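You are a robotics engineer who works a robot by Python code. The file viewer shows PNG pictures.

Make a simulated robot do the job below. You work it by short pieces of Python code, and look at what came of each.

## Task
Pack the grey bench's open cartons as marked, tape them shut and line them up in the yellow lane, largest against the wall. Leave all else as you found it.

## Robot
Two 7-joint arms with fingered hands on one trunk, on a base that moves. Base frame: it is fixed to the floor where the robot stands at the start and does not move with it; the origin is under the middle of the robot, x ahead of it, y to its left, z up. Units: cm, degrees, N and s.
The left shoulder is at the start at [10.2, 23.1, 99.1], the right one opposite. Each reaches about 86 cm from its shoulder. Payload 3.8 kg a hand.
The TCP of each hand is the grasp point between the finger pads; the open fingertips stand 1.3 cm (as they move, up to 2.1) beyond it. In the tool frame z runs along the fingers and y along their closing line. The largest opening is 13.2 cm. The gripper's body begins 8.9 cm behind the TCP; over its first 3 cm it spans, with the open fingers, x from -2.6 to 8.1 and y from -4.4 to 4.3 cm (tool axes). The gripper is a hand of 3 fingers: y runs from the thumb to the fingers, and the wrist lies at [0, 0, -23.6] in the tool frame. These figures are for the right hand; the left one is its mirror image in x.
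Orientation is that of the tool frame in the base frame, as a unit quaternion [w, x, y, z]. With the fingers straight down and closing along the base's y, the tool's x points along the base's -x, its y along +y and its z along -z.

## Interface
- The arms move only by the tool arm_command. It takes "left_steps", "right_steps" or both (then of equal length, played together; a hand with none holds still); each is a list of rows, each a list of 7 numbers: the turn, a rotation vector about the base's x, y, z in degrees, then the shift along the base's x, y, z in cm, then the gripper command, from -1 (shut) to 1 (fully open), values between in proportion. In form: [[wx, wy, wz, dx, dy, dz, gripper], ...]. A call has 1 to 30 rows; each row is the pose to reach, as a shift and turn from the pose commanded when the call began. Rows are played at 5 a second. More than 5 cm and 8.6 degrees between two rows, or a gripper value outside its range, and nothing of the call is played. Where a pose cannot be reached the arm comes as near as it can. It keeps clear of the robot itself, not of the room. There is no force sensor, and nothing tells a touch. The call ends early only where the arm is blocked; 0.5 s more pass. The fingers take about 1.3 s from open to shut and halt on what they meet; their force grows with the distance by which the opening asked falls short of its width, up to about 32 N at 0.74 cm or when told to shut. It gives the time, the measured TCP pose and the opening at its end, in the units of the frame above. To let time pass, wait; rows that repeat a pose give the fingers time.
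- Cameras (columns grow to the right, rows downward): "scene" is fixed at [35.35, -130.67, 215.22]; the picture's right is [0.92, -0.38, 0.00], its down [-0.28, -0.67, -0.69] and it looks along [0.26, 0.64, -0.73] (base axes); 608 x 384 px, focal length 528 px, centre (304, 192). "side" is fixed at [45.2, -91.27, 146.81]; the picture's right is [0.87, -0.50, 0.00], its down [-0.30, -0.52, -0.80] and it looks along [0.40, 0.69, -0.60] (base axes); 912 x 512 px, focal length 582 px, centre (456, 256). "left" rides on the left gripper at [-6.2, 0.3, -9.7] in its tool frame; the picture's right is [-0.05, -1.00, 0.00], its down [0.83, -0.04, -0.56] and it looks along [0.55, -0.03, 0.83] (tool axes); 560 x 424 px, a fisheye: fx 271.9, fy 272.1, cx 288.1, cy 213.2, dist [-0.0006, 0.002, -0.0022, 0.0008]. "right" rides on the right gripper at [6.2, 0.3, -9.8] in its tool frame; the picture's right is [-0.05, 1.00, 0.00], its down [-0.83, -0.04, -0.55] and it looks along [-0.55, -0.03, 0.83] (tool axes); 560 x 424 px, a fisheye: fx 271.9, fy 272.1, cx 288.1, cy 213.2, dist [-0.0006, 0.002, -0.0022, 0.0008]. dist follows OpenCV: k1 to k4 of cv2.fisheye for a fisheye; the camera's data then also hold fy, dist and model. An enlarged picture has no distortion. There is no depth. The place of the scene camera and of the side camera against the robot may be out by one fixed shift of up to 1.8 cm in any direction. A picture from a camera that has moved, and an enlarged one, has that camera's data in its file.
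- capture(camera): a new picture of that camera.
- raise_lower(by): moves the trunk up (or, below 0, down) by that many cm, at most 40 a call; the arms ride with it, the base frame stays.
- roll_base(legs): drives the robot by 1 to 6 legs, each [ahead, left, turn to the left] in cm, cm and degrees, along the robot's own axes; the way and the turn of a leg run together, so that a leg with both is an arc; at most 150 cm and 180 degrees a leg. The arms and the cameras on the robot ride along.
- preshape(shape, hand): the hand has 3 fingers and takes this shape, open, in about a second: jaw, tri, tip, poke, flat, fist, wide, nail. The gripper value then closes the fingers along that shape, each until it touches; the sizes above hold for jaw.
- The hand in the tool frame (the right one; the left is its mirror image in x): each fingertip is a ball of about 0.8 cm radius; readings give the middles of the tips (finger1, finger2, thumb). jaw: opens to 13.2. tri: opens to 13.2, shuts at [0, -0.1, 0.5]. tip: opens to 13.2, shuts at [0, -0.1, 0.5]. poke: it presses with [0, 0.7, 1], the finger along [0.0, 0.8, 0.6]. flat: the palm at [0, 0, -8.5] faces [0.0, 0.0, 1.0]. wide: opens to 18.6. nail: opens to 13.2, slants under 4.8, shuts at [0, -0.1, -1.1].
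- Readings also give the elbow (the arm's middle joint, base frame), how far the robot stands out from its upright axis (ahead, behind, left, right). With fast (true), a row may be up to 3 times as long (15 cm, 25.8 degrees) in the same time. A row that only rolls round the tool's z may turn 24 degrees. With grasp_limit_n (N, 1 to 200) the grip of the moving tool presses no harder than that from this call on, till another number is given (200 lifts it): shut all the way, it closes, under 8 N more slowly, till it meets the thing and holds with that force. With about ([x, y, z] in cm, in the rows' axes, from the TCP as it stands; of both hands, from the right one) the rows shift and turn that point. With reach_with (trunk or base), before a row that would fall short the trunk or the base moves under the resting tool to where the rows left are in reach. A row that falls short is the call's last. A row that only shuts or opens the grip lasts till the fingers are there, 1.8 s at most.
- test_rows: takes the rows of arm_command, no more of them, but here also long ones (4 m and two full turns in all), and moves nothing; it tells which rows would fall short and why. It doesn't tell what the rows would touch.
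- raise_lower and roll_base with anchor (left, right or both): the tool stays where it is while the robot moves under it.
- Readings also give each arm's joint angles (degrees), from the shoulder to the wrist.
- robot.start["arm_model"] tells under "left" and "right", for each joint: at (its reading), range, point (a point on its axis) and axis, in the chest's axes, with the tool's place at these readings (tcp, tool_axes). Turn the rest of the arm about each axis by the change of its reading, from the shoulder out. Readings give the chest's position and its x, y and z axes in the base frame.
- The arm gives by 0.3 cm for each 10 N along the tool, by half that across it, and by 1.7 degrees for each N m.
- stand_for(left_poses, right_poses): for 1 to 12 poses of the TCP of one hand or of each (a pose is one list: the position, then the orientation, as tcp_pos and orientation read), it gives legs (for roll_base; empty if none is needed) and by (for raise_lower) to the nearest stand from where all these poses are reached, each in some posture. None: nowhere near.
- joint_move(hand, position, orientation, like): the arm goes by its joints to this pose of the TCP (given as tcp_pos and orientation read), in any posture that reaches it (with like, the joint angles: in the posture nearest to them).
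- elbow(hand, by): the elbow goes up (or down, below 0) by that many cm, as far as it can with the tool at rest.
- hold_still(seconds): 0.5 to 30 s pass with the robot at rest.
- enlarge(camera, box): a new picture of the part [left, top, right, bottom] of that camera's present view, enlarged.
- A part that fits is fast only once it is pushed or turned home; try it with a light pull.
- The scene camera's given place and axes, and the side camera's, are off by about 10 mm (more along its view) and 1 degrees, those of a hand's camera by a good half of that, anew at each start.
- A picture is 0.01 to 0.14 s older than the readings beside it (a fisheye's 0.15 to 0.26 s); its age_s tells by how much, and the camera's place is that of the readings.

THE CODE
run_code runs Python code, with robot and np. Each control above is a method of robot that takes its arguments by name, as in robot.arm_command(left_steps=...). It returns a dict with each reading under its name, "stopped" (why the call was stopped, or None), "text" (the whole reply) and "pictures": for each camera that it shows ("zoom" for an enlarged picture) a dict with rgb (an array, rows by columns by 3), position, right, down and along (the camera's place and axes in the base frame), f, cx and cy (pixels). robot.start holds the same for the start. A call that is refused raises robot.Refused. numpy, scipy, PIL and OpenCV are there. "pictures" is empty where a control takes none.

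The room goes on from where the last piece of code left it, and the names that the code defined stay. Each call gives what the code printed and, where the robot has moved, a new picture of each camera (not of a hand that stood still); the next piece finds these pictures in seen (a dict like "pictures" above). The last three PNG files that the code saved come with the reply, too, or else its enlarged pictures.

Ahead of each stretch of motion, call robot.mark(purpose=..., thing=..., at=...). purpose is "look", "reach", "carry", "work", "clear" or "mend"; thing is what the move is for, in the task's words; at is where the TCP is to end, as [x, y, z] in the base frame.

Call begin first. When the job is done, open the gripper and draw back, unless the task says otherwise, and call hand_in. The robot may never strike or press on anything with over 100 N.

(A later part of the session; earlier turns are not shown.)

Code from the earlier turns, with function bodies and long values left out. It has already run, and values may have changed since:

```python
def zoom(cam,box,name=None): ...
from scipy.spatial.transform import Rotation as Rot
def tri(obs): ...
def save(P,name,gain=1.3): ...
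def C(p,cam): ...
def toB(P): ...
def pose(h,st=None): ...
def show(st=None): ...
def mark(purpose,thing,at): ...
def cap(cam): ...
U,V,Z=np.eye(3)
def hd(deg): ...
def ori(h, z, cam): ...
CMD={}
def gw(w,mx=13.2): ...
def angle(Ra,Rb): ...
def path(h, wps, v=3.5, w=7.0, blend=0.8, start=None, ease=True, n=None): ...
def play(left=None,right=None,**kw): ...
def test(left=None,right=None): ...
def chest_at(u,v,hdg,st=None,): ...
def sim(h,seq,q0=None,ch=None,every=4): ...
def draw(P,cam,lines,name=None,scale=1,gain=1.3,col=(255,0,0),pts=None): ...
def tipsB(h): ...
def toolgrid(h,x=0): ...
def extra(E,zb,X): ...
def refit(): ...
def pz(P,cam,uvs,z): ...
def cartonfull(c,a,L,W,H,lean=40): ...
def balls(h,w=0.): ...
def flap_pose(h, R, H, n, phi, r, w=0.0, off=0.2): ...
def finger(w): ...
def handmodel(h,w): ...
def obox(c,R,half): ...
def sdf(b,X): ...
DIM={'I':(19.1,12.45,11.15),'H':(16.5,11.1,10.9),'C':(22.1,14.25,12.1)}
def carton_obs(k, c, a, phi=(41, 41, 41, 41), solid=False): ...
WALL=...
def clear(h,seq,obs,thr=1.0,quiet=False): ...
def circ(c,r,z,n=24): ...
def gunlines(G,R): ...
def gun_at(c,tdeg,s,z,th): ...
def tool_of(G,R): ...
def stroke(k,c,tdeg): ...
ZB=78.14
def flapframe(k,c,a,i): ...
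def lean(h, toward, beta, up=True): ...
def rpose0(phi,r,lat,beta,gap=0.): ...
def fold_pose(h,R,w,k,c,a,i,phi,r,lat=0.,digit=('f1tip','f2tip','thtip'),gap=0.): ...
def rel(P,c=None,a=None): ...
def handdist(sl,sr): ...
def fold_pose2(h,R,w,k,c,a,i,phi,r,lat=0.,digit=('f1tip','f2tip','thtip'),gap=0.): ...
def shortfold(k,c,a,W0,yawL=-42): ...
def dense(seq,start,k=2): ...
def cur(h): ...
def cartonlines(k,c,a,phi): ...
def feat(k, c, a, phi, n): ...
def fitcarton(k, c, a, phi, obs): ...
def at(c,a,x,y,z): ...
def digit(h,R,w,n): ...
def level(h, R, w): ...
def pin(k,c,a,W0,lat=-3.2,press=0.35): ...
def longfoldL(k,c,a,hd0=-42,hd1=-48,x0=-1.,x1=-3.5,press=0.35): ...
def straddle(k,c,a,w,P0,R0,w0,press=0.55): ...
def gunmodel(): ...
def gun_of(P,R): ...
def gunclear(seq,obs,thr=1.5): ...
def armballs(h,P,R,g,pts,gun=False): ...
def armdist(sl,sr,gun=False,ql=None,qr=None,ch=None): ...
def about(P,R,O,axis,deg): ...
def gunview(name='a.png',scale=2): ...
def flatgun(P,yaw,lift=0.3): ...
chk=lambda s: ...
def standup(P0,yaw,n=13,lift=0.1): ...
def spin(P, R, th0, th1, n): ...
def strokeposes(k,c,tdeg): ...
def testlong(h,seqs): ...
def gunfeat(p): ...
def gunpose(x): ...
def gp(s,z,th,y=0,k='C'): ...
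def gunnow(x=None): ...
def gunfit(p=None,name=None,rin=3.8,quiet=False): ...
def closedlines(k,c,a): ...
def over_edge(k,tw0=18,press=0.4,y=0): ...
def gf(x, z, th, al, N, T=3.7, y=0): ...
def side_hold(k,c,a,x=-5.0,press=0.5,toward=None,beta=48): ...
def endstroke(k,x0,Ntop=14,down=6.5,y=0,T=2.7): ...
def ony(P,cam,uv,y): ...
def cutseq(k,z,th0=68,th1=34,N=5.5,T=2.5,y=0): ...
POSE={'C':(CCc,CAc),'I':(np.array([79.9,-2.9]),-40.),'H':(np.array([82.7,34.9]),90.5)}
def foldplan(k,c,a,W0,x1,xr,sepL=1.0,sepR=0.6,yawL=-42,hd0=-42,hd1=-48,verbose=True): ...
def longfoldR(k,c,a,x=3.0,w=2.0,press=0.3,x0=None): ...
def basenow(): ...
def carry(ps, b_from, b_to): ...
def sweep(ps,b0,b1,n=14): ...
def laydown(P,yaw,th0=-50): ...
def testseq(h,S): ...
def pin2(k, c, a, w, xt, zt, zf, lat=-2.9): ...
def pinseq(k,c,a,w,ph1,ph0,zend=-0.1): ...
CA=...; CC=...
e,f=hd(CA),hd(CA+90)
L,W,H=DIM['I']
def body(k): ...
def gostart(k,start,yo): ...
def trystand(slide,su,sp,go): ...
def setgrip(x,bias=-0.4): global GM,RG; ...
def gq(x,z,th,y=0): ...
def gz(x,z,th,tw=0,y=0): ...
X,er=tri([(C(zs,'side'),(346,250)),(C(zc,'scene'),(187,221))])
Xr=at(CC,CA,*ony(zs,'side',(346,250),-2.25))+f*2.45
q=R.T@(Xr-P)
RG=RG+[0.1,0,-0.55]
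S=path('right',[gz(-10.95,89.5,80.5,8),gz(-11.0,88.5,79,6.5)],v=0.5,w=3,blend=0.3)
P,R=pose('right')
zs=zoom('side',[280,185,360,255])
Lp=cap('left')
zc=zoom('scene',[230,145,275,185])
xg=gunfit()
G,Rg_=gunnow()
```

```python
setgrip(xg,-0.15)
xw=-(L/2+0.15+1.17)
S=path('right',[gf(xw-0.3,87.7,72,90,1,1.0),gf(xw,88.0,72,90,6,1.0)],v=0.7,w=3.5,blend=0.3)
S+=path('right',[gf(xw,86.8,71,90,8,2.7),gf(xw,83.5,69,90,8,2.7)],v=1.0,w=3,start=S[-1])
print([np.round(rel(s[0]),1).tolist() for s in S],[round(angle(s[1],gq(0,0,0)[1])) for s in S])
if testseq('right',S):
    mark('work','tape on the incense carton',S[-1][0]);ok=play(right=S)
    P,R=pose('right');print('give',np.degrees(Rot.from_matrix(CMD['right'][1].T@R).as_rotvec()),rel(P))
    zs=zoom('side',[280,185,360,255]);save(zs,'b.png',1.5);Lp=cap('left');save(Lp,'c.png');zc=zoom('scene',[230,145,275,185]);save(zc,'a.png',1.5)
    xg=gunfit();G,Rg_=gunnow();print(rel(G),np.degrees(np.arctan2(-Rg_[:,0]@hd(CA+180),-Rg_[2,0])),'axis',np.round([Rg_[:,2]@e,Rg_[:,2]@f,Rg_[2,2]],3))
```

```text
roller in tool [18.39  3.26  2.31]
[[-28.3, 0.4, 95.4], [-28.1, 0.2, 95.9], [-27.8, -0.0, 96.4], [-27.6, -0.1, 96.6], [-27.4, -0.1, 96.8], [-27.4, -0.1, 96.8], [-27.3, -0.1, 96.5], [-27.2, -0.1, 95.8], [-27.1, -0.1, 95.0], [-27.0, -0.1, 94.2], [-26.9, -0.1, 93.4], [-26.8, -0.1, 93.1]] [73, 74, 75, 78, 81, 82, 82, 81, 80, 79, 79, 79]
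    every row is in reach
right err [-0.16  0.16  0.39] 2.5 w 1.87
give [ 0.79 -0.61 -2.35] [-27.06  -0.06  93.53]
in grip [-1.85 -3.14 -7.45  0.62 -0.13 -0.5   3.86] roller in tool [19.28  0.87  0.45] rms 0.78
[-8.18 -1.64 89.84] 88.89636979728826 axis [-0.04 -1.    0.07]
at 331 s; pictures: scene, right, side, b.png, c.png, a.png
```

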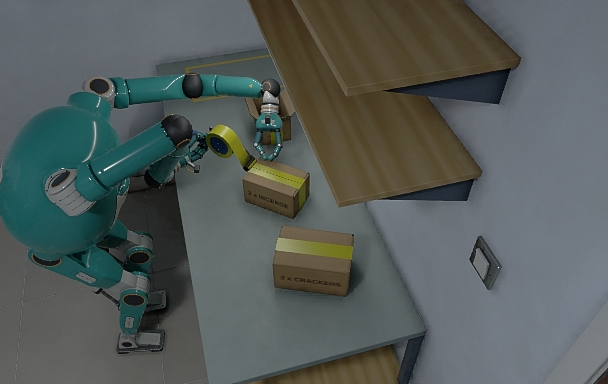

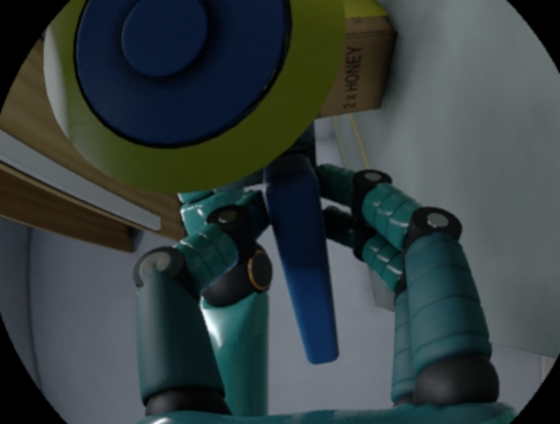

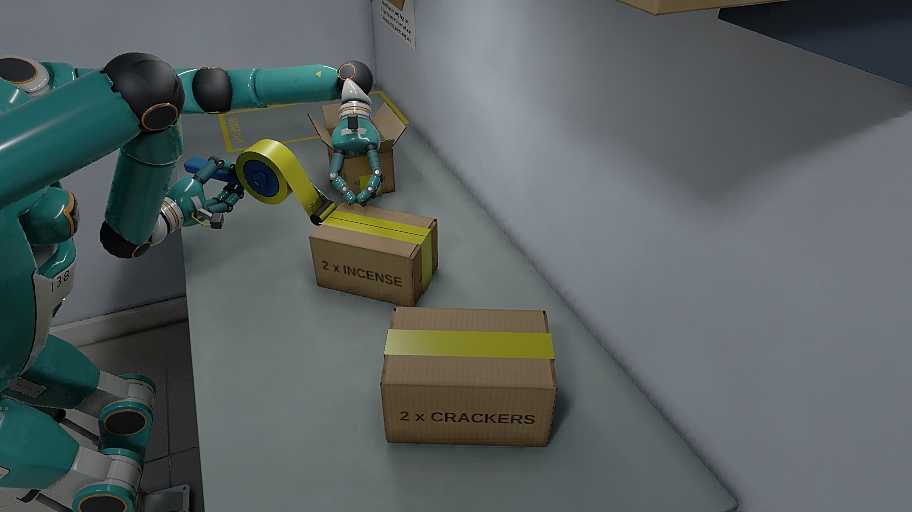

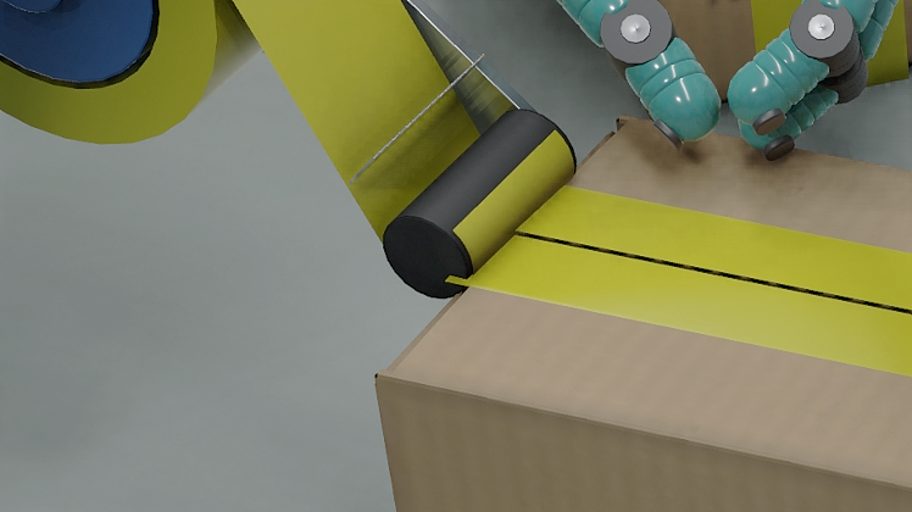

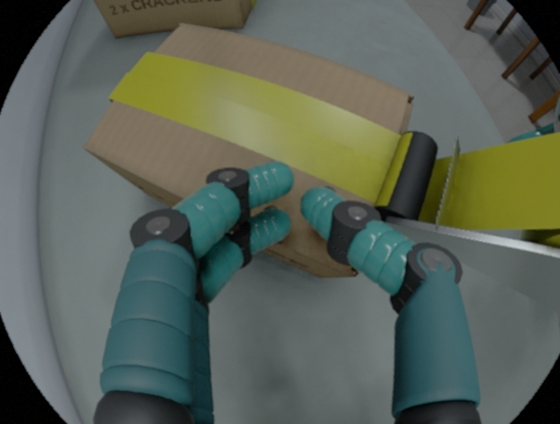

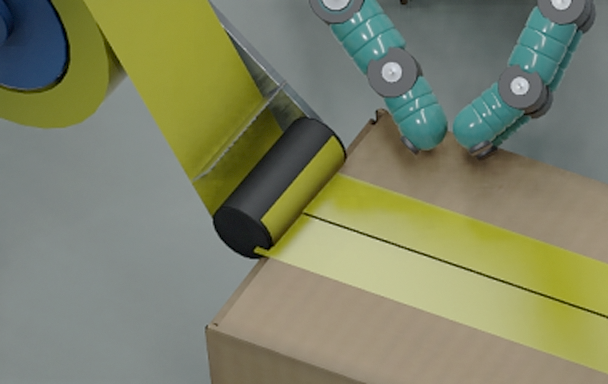

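```python
Zs=zoom('side',[290,185,470,320]);save(Zs,'a.png',1.4);Ss=cap('side')
CC,CA,PH=fitcarton('I',CC,CA,(-90,-90,-90,-90),[(zs,'side',{'t--':(375,376),'t-+':(619,120)}),(zc,'scene',{'t--':(205,327),'t-+':(378,111)}),(Ss,'side',{'b--':(317,286),'t++':(438,221),'t+-':(412,258)}),(Lp,'left',{'t++':(85,148),'t--':(413,97),'t-+':(356,276)})])
e,f=hd(CA),hd(CA+90)
X,er=tri([(C(zs,'side'),(428,255)),(C(zc,'scene'),(242,231))]);print(rel(toB(X)),er,[np.round(rel(x),1) for x in tipsB('left')])
draw(Zs,'side',closedlines('I',CC,CA),'a.png',1.4);
```

```text
fit [ 75.69  -2.36 -41.29 -90.   -90.   -90.   -90.  ] rms 0.06
[-10.39  -2.16  90.23] [0.05 0.05] [array([-4.2,  4.2, 92.3]), array([-4.9,  5.6, 90.5]), array([-6.4,  4.2, 91.4])]
at 331 s; pictures: a.png
```

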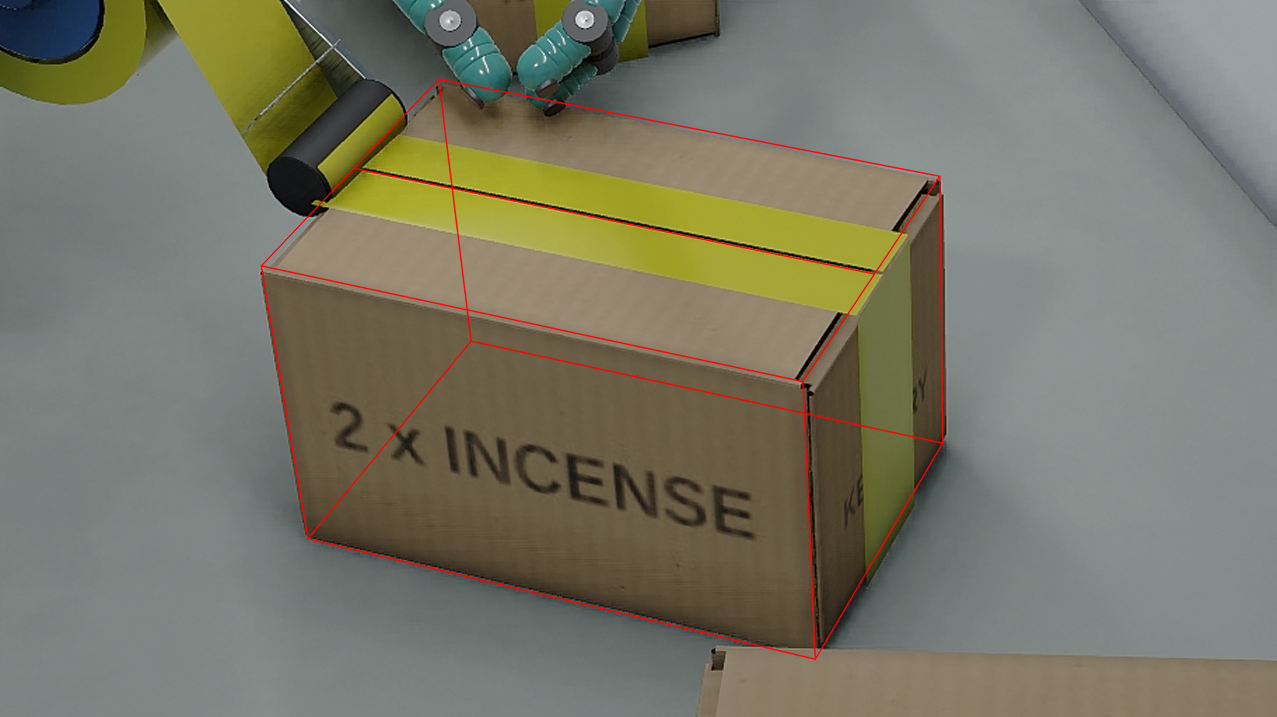

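```python
print(RG);RG=np.array([18.35,3.25,2.3])
xw=-(L/2+0.15+1.17)
print(rel(gz(-10.4,90.2,90,11)[0]),rel(CMD['right'][0]),angle(gz(-10.4,90.2,90,11)[1],CMD['right'][1]))
S=path('right',[gz(-10.6,90.3,78,5),gz(-11.1,90.2,66,1),gz(xw-0.7,89.4,62,0),gz(xw-0.6,88.7,62,0)],v=1.3,w=5,blend=0.3)
print([np.round(rel(s[0]),1).tolist() for s in S])
if testseq('right',S):
    Pl,Rl,gl=cur('left')
    mark('mend','tape on the incense carton',S[-1][0]);ok=play(right=S,left=[(Pl-Z*0.2,Rl,gl)])
    P,R=pose('right');print('give',np.degrees(Rot.from_matrix(CMD['right'][1].T@R).as_rotvec()),rel(P))
    zs=zoom('side',[285,185,365,255]);save(zs,'b.png',1.5);Lp=cap('left');save(Lp,'c.png');zc=zoom('scene',[232,145,277,185]);save(zc,'a.png',1.5)
    xg=gunfit();G,Rg_=gunnow();print(rel(G),np.degrees(np.arctan2(-Rg_[:,0]@hd(CA+180),-Rg_[2,0])),'axis',np.round([Rg_[:,2]@e,Rg_[:,2]@f,Rg_[2,2]],3))
```

```text
[18.39  3.26  2.31]
[-28.89  -0.05  93.46] [-28.6    1.5   93.14] 3.500754572904182
[[-28.5, 1.3, 93.5], [-28.4, 0.9, 94.6], [-28.2, 0.5, 95.8], [-28.1, 0.1, 97.0], [-27.7, -0.1, 98.2], [-27.2, -0.1, 99.4], [-26.7, -0.1, 100.6], [-26.3, -0.1, 100.7], [-26.3, -0.1, 100.3]]
    every row is in reach
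left err [ 0.15 -0.04  0.84] 0.8 w 0.4
right err [-0.14 -0.09  0.2 ] 1.5 w 1.96
give [ 0.33 -0.19 -1.42] [-26.31  -0.21 100.46]
in grip [16.07 -5.32  0.67  0.83 -0.13 -0.33  3.85] roller in tool [19.07  3.11  2.32] rms 1.59
[-10.52  -0.15  89.08] 63.504276235949796 axis [-0.14 -0.96 -0.23]
at 334 s; pictures: scene, right, side, b.png, c.png, a.png
```

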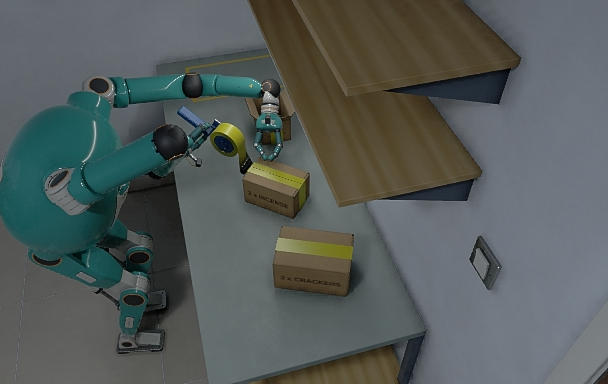

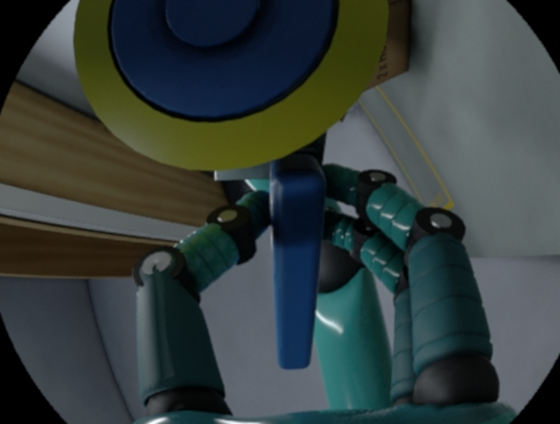

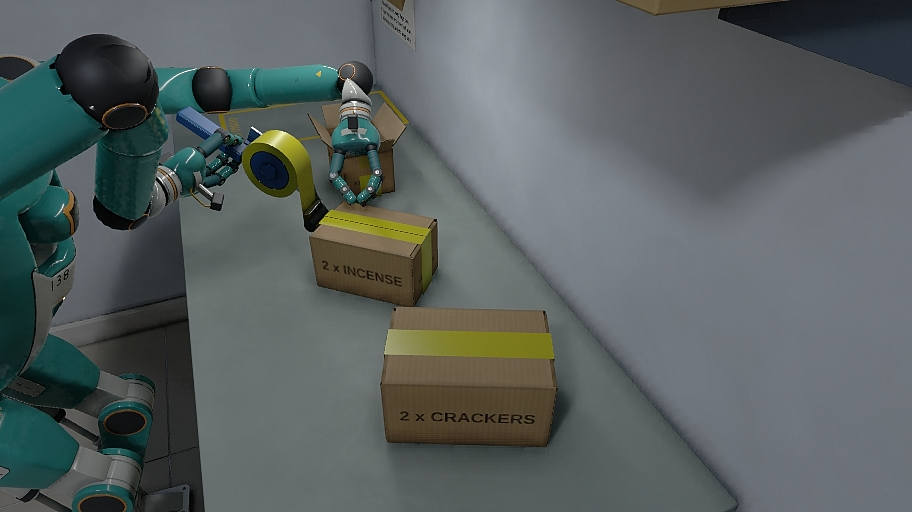

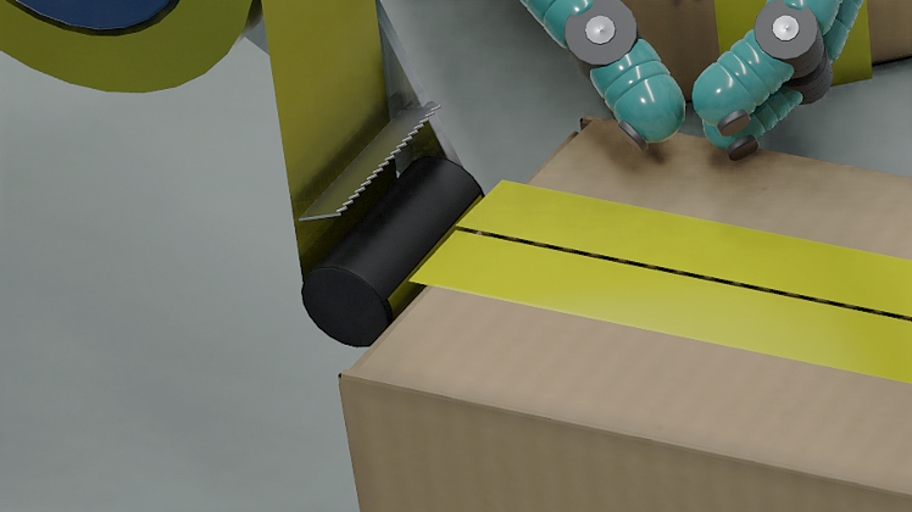

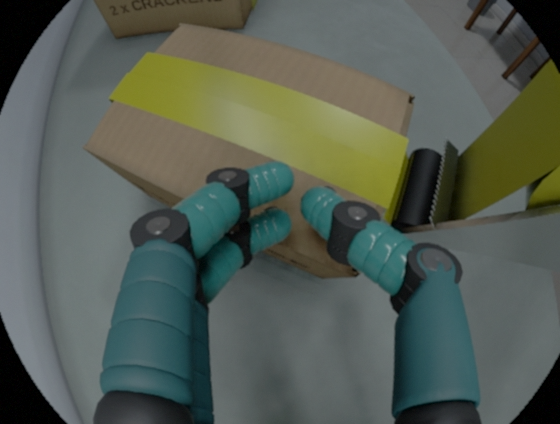

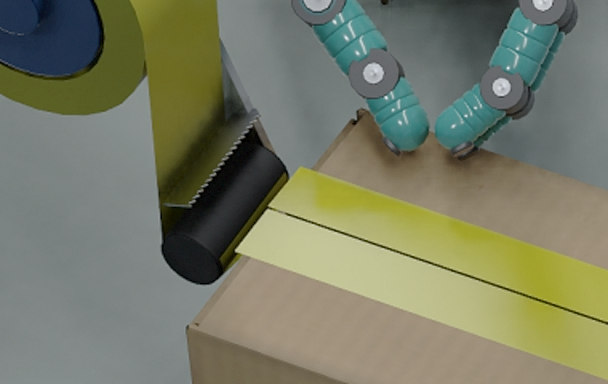

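```python
X,er=tri([(C(zs,'side'),(346,306)),(C(zc,'scene'),(191,257))]);print(rel(toB(X)),er)
X2,er=tri([(C(zs,'side'),(346,306)),(C(zc,'scene'),(191,257)),(C(Lp,'left'),(427,157))]);print(rel(toB(X2)),er)
Xb,er=tri([(C(zs,'side'),(340,215)),(C(zc,'scene'),(190,206)),(C(Lp,'left'),(446,141))]);print('blade near',rel(toB(Xb)),er)
Xb2,er=tri([(C(zs,'side'),(436,104)),(C(zc,'scene'),(258,115)),(C(Lp,'left'),(430,226))]);print('blade far',rel(toB(Xb2)),er)
print('carton corner',rel(pz(zs,'side',[(339,376)],ZB+11.15)[0]),rel(pz(zc,'scene',[(187,327)],ZB+11.15)[0]))
```

```text
[-11.71  -2.45  88.61] [0.04 0.04]
[-11.57  -2.57  88.71] [0.04 0.1  0.11]
blade near [-11.5   -2.37  91.2 ] [0.03 0.06 0.06]
blade far [-11.65   2.79  91.3 ] [0.11 0.08 0.13]
carton corner [-9.7  -6.05 89.29] [-9.7  -6.1  89.29]
at 334 s; pictures: none, as the robot has not moved
```

```python
P0,R0,_=cur('right')
S=path('right',[(P0+e*1.0+Z*0.1,None,None),(P0+e*2.3-Z*0.2,None,None),(P0+e*2.4-Z*3.3,None,None)],v=0.7,blend=0.3)
mark('work','tape on the incense carton',S[-1][0]);ok=play(right=S)
P,R=pose('right');print('give',np.degrees(Rot.from_matrix(CMD['right'][1].T@R).as_rotvec()),rel(P))
zs=zoom('side',[285,185,365,255]);save(zs,'b.png',1.5);Lp=cap('left');save(Lp,'c.png');zc=zoom('scene',[232,145,277,185]);save(zc,'a.png',1.5)
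xg=gunfit();G,Rg_=gunnow();print(rel(G),np.degrees(np.arctan2(-Rg_[:,0]@hd(CA+180),-Rg_[2,0])),'axis',np.round([Rg_[:,2]@e,Rg_[:,2]@f,Rg_[2,2]],3))
```

```text
right err [-0.1   0.05  0.08] 1.3 w 1.94
give [ 0.16 -0.38 -1.19] [-23.97  -0.09  97.04]
in grip [-0.86 -8.17  4.14  0.41 -0.13  0.12  3.79] roller in tool [18.33  4.6   2.66] rms 0.41
[-9.53  0.44 84.57] 58.95774501422236 axis [ 0.04 -1.    0.01]
at 336 s; pictures: scene, right, side, b.png, c.png, a.png
```

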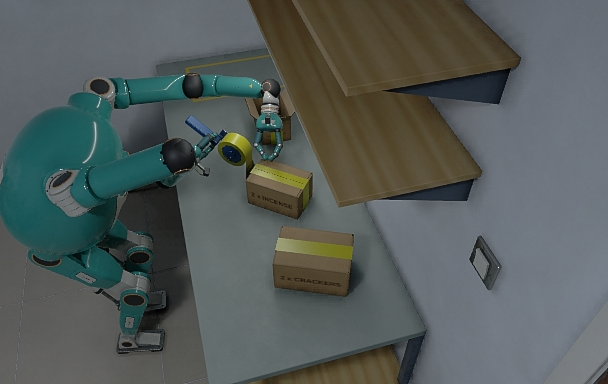

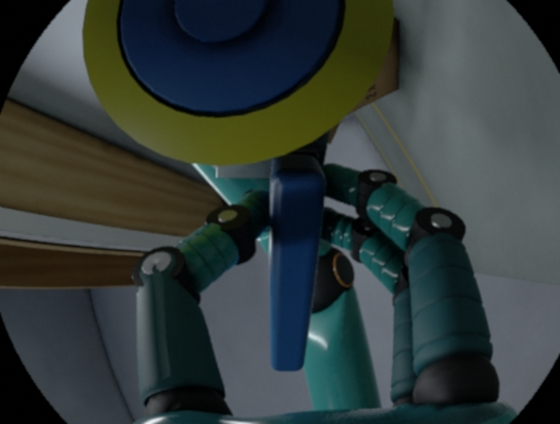

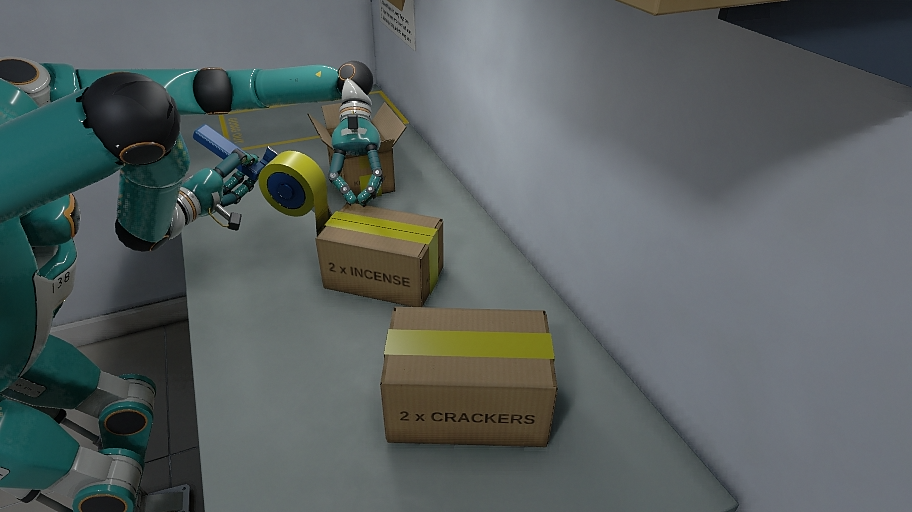

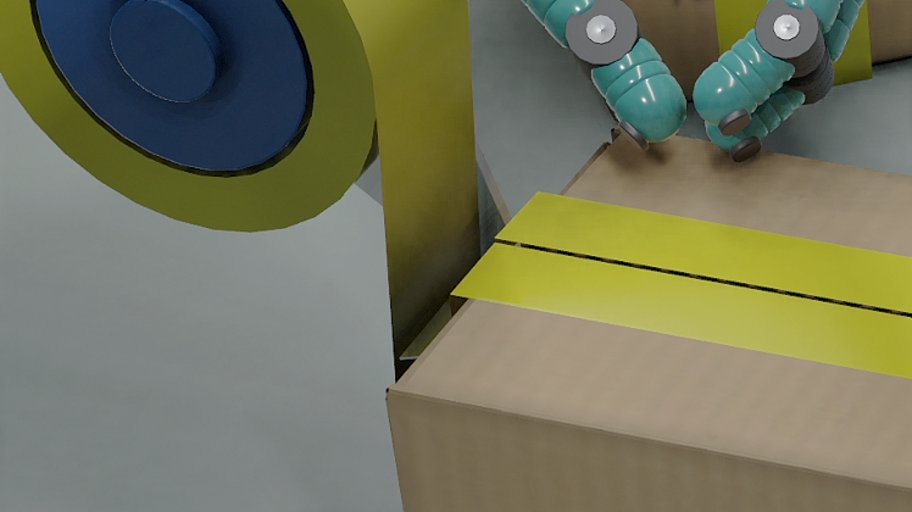

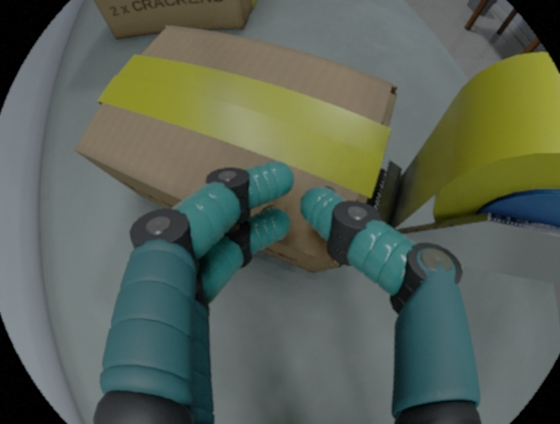

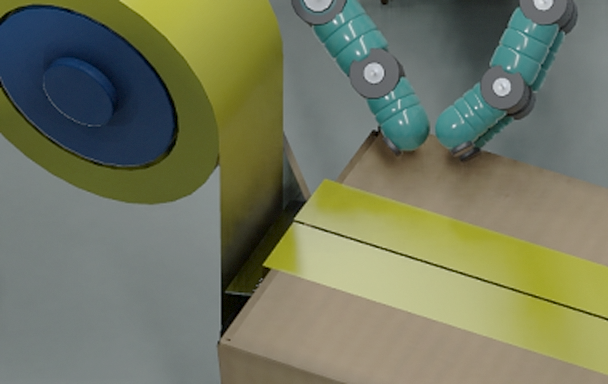

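```python
Ss=cap('side');Zs=zoom('side',[290,185,470,320])
CC,CA,PH=fitcarton('I',CC,CA,(-90,-90,-90,-90),[(zs,'side',{'t--':(386,393),'t-+':(613,134)}),(zc,'scene',{'t--':(218,344),'t-+':(375,133)}),(Ss,'side',{'b--':(324,289),'t++':(443,221),'t+-':(421,258)}),(Lp,'left',{'t++':(78,151),'t--':(397,89)})])
e,f=hd(CA),hd(CA+90);draw(Zs,'side',closedlines('I',CC,CA),'a.png',1.4)
G,Rg_=gunnow();print(rel(G),[np.round(rel(x),1) for x in tipsB('left')],rel(CMD['right'][0]))
setgrip(xg,-0.3)
cs=cutseq('I',83.9,th0=59,th1=34)
print([(np.round(rel(p[0]),1).tolist(),round(angle(p[1],gq(0,0,0)[1]))) for p in [cur('right')]+cs])
def realgun(P,R,rz):
    Gt,Rt=gunpose(np.r_[xg[:2],rz,xg[3]-0.3,xg[4:6]]);return P+R@Gt,R@Rt
pl_=np.array([[a,b,-2.65] for a,b in [(0,0),(-2,-3),(-4,-4.5),(-6,-6),(-8,-7.6),(-10,-7.6),(-13,-7.6),(-16,-7.6),(-5,-1),(-8,-3),(-8,-5)]]+[[-10.5+5.35*np.cos(t),-6.05+5.35*np.sin(t),-2.45] for t in np.linspace(-2,0.6,14)])
nm,Xh,rh=handmodel('left',0.3);Xh=pose('left')[0]+Xh@pose('left')[1].T
for p,rz in zip(cs,np.linspace(6,15,len(cs))):
    G,Rg=realgun(*p[:2],rz);D=np.linalg.norm((G+pl_@Rg.T)[:,None]-Xh[None],axis=2)-rh;j=np.unravel_index(D.argmin(),D.shape);print(round(D[j],2),j[0],nm[j[1]],np.round(rel(G),1))
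```

```text
fit [ 76.58  -3.05 -39.22 -90.   -90.   -90.   -90.  ] rms 0.09
[-10.64   0.76  84.57] [array([-5. ,  4.2, 92.2]), array([-5.7,  5.6, 90.4]), array([-7.3,  4.3, 91.3])] [-24.97   0.79  96.96]
roller in tool [18.32  3.29  2.69]
[([-25.0, 0.8, 97.0], 62), ([-24.2, -0.1, 97.0], 67), ([-23.4, -0.1, 97.8], 64), ([-22.5, -0.1, 98.5], 61), ([-21.7, -0.1, 99.2], 57), ([-20.7, -0.1, 99.8], 53), ([-20.1, -0.1, 100.3], 52), ([-19.4, -0.1, 100.8], 51), ([-18.7, -0.1, 101.2], 50)]
1.82 2 thdip [-9.5 -0.1 85.3]
1.65 21 thdip [-9.7 -0.1 84.9]
1.45 21 thdip [-10.   -0.1  84.6]
1.36 21 thdip [-10.3  -0.1  84.2]
1.28 3 thdip [-10.7  -0.1  83.9]
1.18 3 thdip [-10.8  -0.1  84. ]
1.11 3 thdip [-10.9  -0.1  84.1]
1.09 3 thdip [-10.9  -0.1  84.2]
at 336 s; pictures: a.png
```

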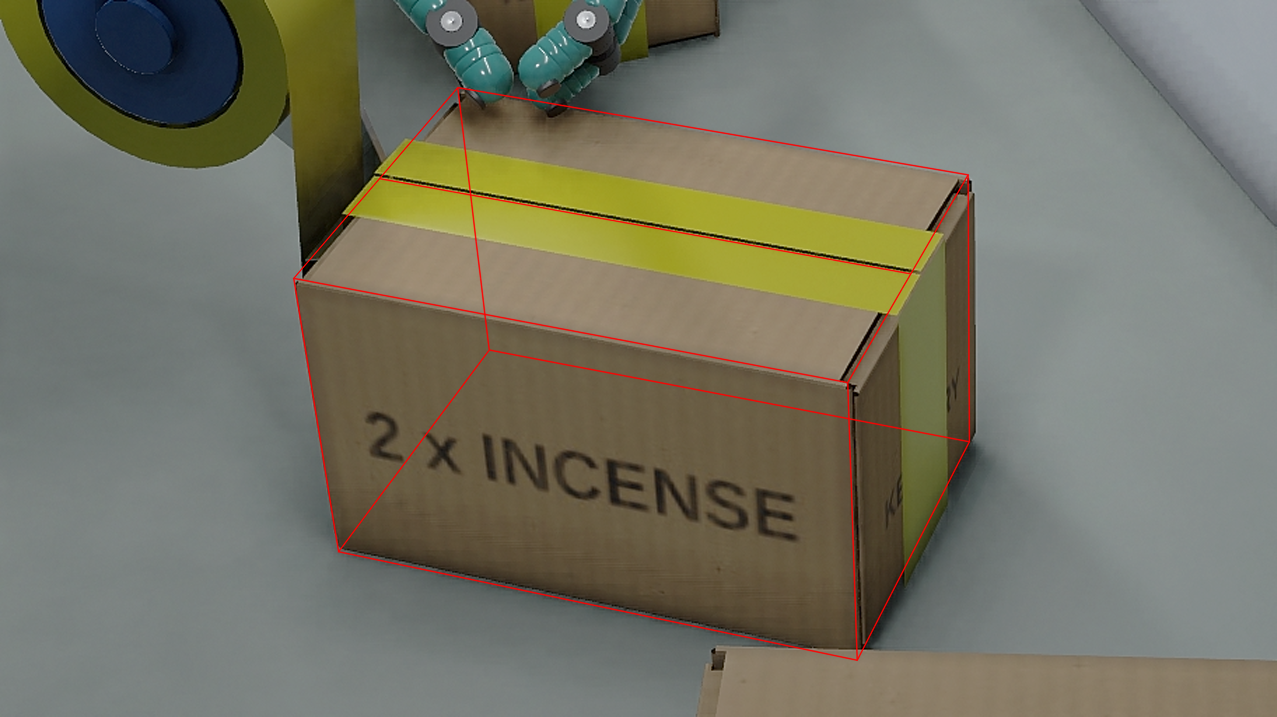

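```python
def cut2(k,z0,z,th0,tw0,y0=0,y1=0):
    L=DIM[k][0];xw=L/2+0.1;S=[];ths=list(np.linspace(th0,42,6)[1:])+[39.5,37,34]
    for th in ths:
        tw=np.interp(th,[34,42,th0],[-13.5,-9,tw0]);y=np.interp(th,[42,th0],[y1,y0])
        if th>=42: S.append(gz(-(xw+1.17),np.interp(th,[45,th0],[z,z0]),th,tw,y))
        else:
            r=np.radians(th);bt=1.08*np.sin(r)-2.54*np.cos(r);bz=1.08*np.cos(r)+2.54*np.sin(r);S.append(gz(-(xw-bt),z+2.5-bz,th,tw,y))
    return S
cs=cut2('I',84.6,83.9,59,-3,0.7,0.3)
print([(np.round(rel(p[0]),1).tolist(),round(angle(p[1],gq(0,0,0)[1]))) for p in [cur('right')]+cs])
bk=path('right',[gz(-14.0,84.3,33,-7,0.3)],v=1.2,w=4,start=cs[-1])
if testseq('right',cs+bk):
    mark('work','tape on the incense carton',cs[-1][0]);ok=play(right=cs+cs[-1:]+bk)
    zs=zoom('side',[285,185,365,255]);save(zs,'b.png',1.5);Lp=cap('left');save(zoom('left',[350,80,490,240]),'c.png',1.5);zc=zoom('scene',[232,145,277,185]);save(zc,'a.png',1.5)
    xg=gunfit();G,Rg_=gunnow();print(rel(G),np.degrees(np.arctan2(-Rg_[:,0]@hd(CA+180),-Rg_[2,0])))
```

```text
[([-25.0, 0.8, 97.0], 62), ([-24.3, 0.5, 97.6], 60), ([-23.5, 0.4, 98.2], 58), ([-22.6, 0.4, 98.7], 55), ([-21.7, 0.3, 99.3], 53), ([-20.8, 0.2, 99.8], 51), ([-20.2, 0.2, 100.3], 50), ([-19.6, 0.2, 100.8], 49), ([-18.8, 0.2, 101.3], 47)]
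    every row is in reach
right err [-0.07 -0.01  0.13] 1.8 w 1.99
in grip [-0.07 -8.2   7.42  0.45 -0.12  0.03  3.77] roller in tool [18.07  5.62  2.62] rms 0.25
[-13.42   0.19  84.38] 34.3890238438976
at 339 s; pictures: scene, right, side, b.png, c.png, a.png
```

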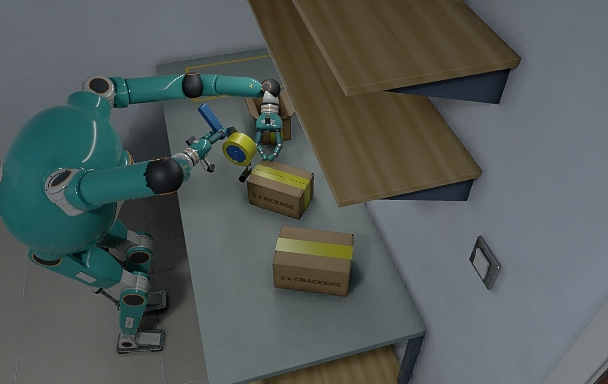

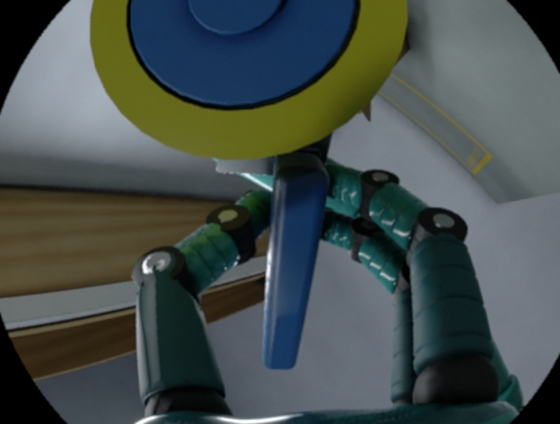

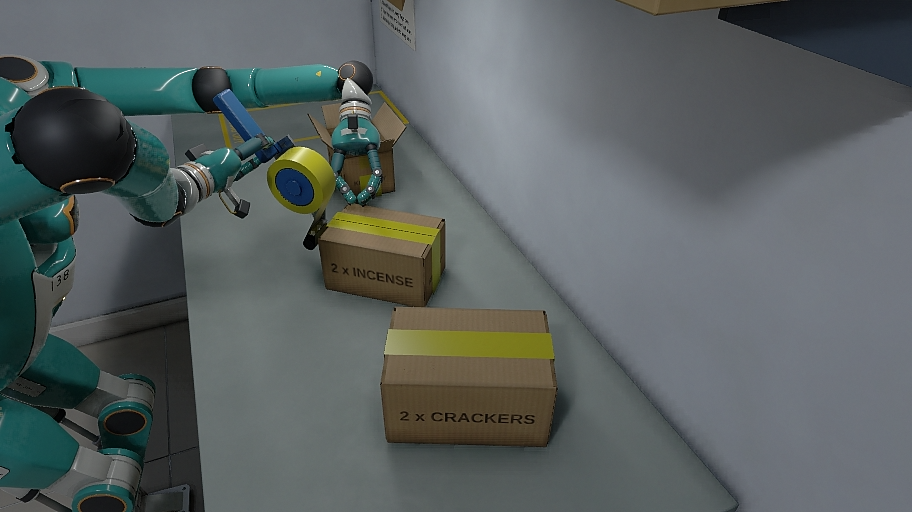

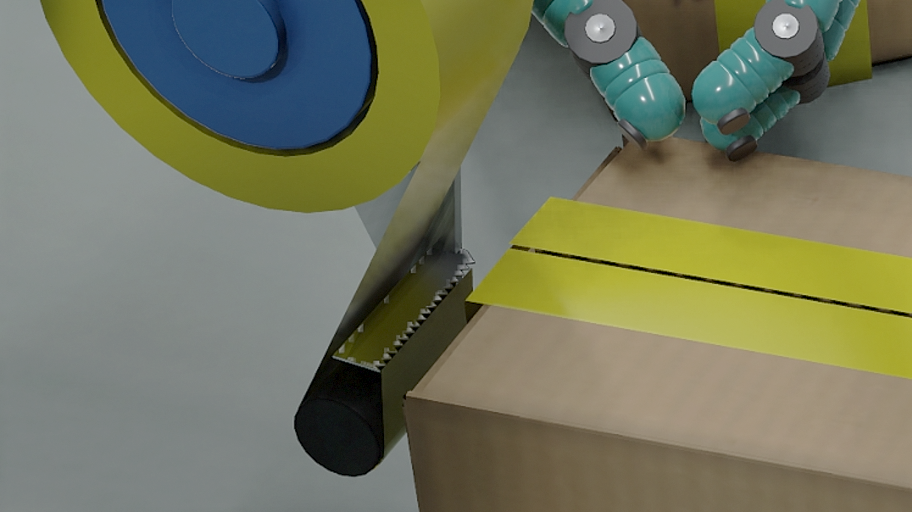

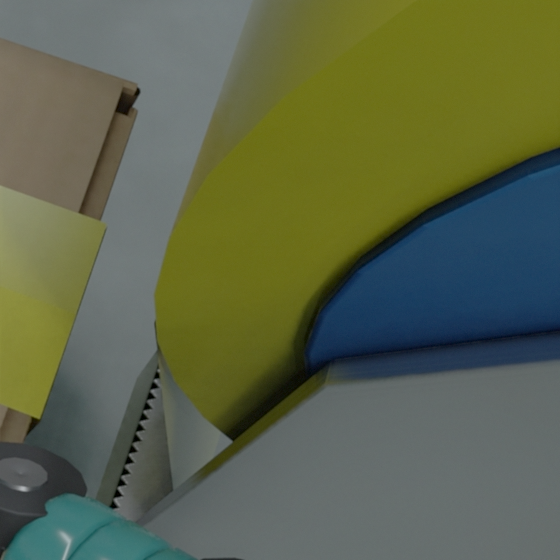

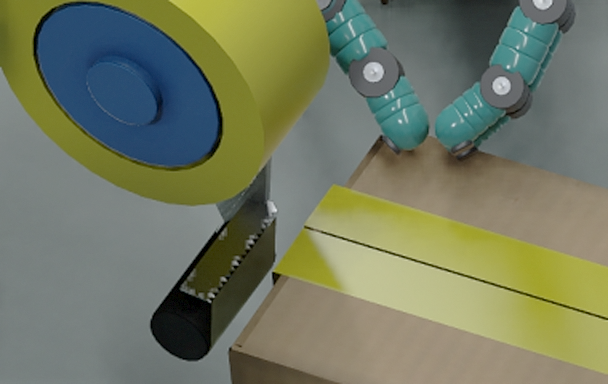

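```python
POSE['I']=(at(CC,CA,0.35,0,0)[:2],CA+1.0)
Ss=cap('side');Zs=zoom('side',[295,85,425,205]);draw(Zs,'side',cartonlines('H',*POSE['H'],(41,41,41,41)),'a.png',1.3)
def pinchflap(h,k,c,a,i,phi,r,cam):
    Hh,n,t=flapframe(k,c,a,i);p=np.radians(phi);d=n*np.sin(p)+Z*np.cos(p)
    return Hh+d*r,ori(h,-d,cam),d
HC,HA=np.array([82.7,34.9]),-89.5
Pp,Rp_,dp=pinchflap('left','H',HC,HA,1,41,3.3,hd(0.5));print(Pp,Rp_[:,1])
B0=basenow();B2=(15.7,39.,0.);ch2=chest_at(*B2)
hovL=(np.array([73,43,102.]),Rp_,gw(3.5))
Pl,Rl,gl=cur('left')
sl=path('left',[(Pl+Z*3.5+f*1.0,None,None),(Pl+Z*9+[0,9,0],None,None),hovL],v=3.8,w=7.5)
OB3={**WALL,'Cbody':body('C'),'Ibody':body('I'),**carton_obs('H',HC,HA)}
clear('left',sl[2:],OB3,3);ql,qr=armdist(sl,[cur('right')],True);print(len(sl))
testseq('left',sl)
c0=(*HC,HA);c1=(80.3,36.2,-24.)
turn=sweep((Pp,Rp_,-1),c0,c1,14)
sim('left',[hovL,(Pp+dp*5,Rp_,0),(Pp,Rp_,0)]+turn,ql,ch2,every=3)
PK,YK=(63.5,18.5),138
F,su,sp=laydown(PK,YK,-58);dn=sp[::-1]+su[::-1]+[F]
gunclear(dn,OB3,4);clear('right',dn,OB3,3);print(dn[0][0],CMD['right'][0]);sim('right',[cur('right')]+dn,qr,ch2,every=4);
```

```text
[82.61 45.16 91.53] [-0.01  0.75 -0.66]
left clearance {}
arms (3.43, 0, 'thdip', 'gun')
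20
    every row is in reach
0 [ 73.  43. 102.] [105  57 -54  83 -64  75 -40] err 0.0 0.0 elb [ 52.  78. 111.] reach 50.3
3 [82.6 45.2 91.5] [102  43 -57  50 -66  77 -65] err 0.0 0.0 elb [ 55.  72. 107.] reach 58.7
6 [79.4 45.1 91.5] [ 97  56 -60  79 -73  60 -35] err 0.0 0.0 elb [ 52.  79. 107.] reach 51.6
9 [76.3 44.3 91.5] [ 99  62 -65  99 -90  50  -2] err 0.0 0.0 elb [ 50.  81. 109.] reach 45.0
12 [73.7 43.  91.5] [ 101   62  -69  112 -112   54   35] err 0.0 0.0 elb [ 50.  81. 110.] reach 39.8
15 [71.5 41.1 91.5] [ 103   56  -70  118 -126   68   63] err 0.0 0.0 elb [ 52.  78. 109.] reach 37.0
16 [70.9 40.4 91.5] [ 104   53  -70  119 -128   74   70] err 0.0 0.0 elb [ 53.  76. 109.] reach 36.6
gun {'bench': (-0.01, 17, 26), 'Ibody': (3.5, 13, 40)}
right clearance {'bench': (1.65, 18, 'f1tip')}
[57.72 15.97 90.02] [ 60.16  10.6  101.61]
0 [ 60.2  10.6 101.6] [ 114  129 -115  134 -140  -27   92] err 0.0 0.0 elb [ 18. -15. 117.] reach 30.0
4 [59.1 14.8 87.9] [ 101   98 -136  124 -107  -59  158] err 0.0 0.0 elb [ 35. -15. 114.] reach 34.2
8 [60.4 15.  86.6] [ 120  102 -147  128 -103  -39  172] err 0.1 0.3 elb [ 33. -15. 116.] reach 32.6
12 [61.8 16.6 85.9] [ 143  101 -147  133   49   -7   36] err 0.0 0.0 elb [ 33. -14. 119.] reach 30.5
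16 [63.  17.9 83.4] [ 149   76 -146  124   94  -26   16] err 0.0 0.0 elb [ 43.  -5. 126.] reach 34.5
19 [63.5 18.5 81.1] [ 144   59 -139  110  114  -44    8] err 0.0 0.0 elb [ 49.   2. 125.] reach 40.4
at 339 s; pictures: scene, side, a.png
```

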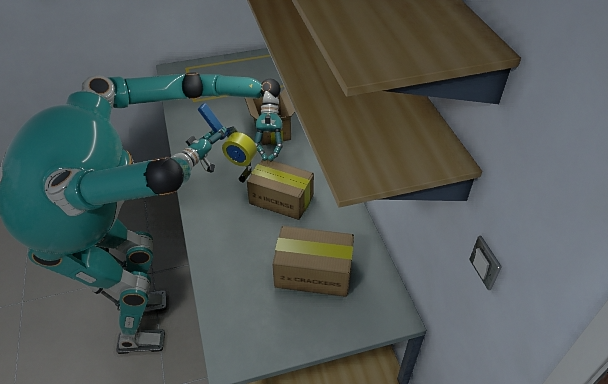

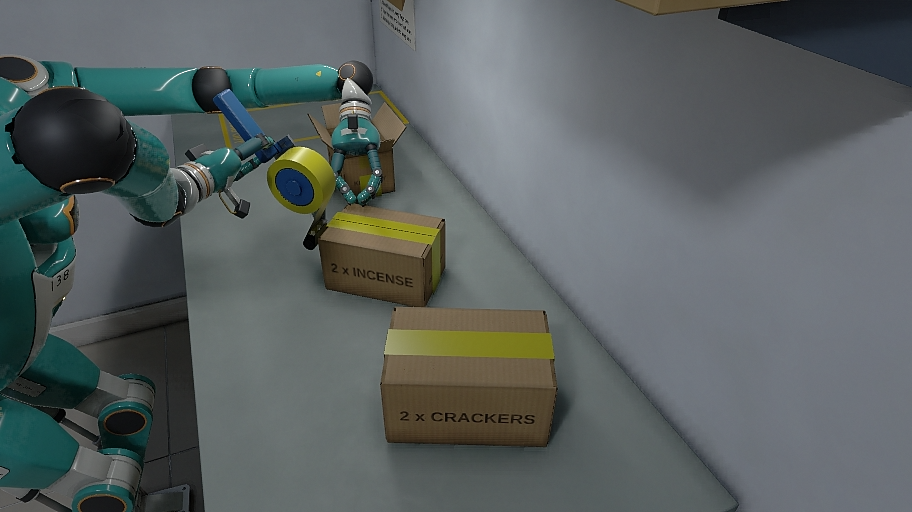

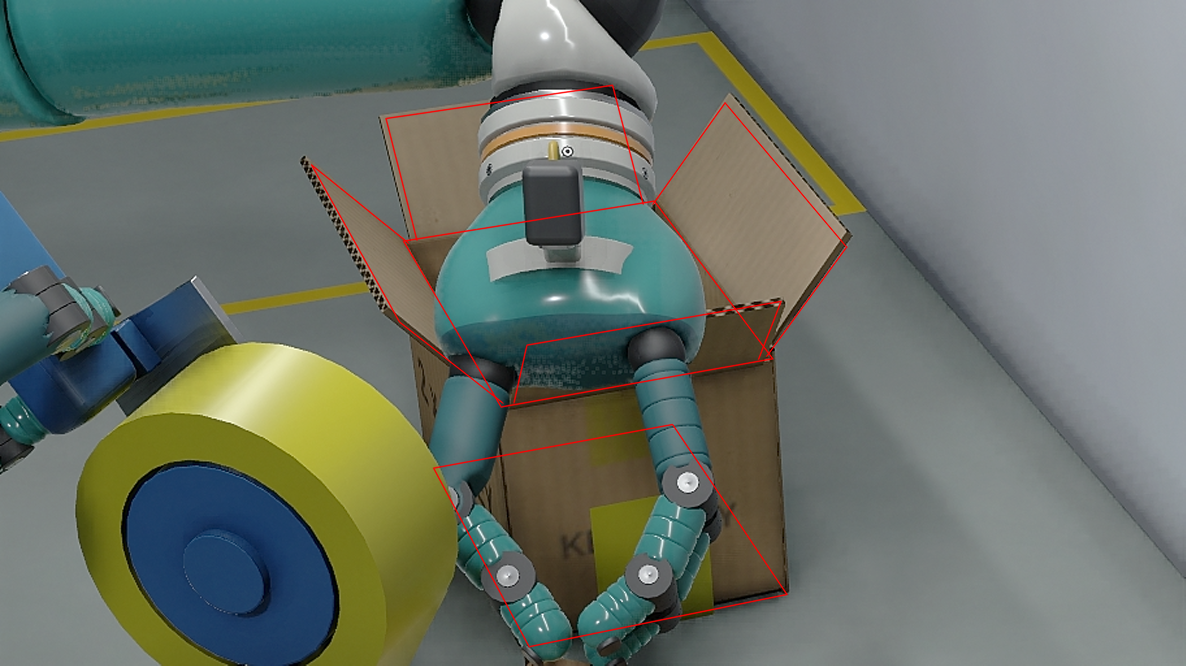

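```python
PK,YK=(63.5,18.5),137
F,su,sp=laydown(PK,YK,-58);dn=sp[::-1]+su[::-1]+[F]
sr=path('right',[(*tool_of(*gun_at((57,16),139,0,84.3,0)),-1),(dn[0][0]+Z*1.3,*dn[0][1:]),dn[0]],v=3.5,w=7)
S=[cur('right')]*3+sr+dn[1:]
hovL=(np.array([75,46,102.]),Rp_,gw(3.5))
sl=path('left',[(Pl+Z*3.5+f*1.0,None,None),(Pl+Z*9+[0,9,0],None,None),hovL],v=4.2,w=8.2)
gunclear(S[3:],OB3,2.5);clear('right',S,OB3,2.5);armdist(sl,S,True)
r=test(left=sl,right=S)
if 'every row' in r['text']:
    mark('carry','tape gun',F[0]);ok=play(left=sl,right=S);show()
    gunview('a.png');save(zoom('right',[170,290,390,424]),'b.png',1.5)
    draw(cap('left'),'left',cartonlines('H',HC,HA,(41,41,41,41)),'c.png',2)
```

```text
gun {'bench': (-0.01, 32, 26), 'Ibody': (2.16, 0, 1)}
right clearance {'bench': (1.65, 36, 'f1tip')}
arms (3.43, 0, 'thdip', 'gun')
every row is in reach
left fingertips at the last pose, as now bent (base frame): [[81.1, 37.8, 101.6], [78.7, 37.9, 101.6], [79.7, 36.5, 103.0]]
right fingertips at the last pose, as now bent (base frame): [[65.4, 13.2, 80.8], [66.8, 11.2, 80.9], [63.7, 10.0, 81.0]]
left err [0.21 0.08 0.75] 0.8 w 3.44
right err [0.04 0.05 0.14] 1.6 w 1.88
left P [ 75.21  46.08 102.75] x [-1.   -0.   -0.01] z [ 0.01 -0.66 -0.75] w 3.44 q [96.5, 79.8, -48.0, 39.8, -57.7, 106.7, -86.7] elb [ 46.93  54.13 112.77]
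right P [63.54 18.55 81.23] x [-0.75  0.66  0.01] z [-0.    0.01 -1.  ] w 1.88 q [129.6, 6.7, -106.8, 55.7, 120.2, -68.4, 11.0] elb [ 47.24  -4.64 114.53]
base [12.    9.97] -8.55 chest [ 15.44   9.5  109.17] [0.8763, -0.2308, -0.423] trunk [-38.8, 9.4] t 348.0 out [64.7, 28.0, 65.8, 31.4]
at 348 s; pictures: scene, right, left, side, a.png, b.png, c.png
```

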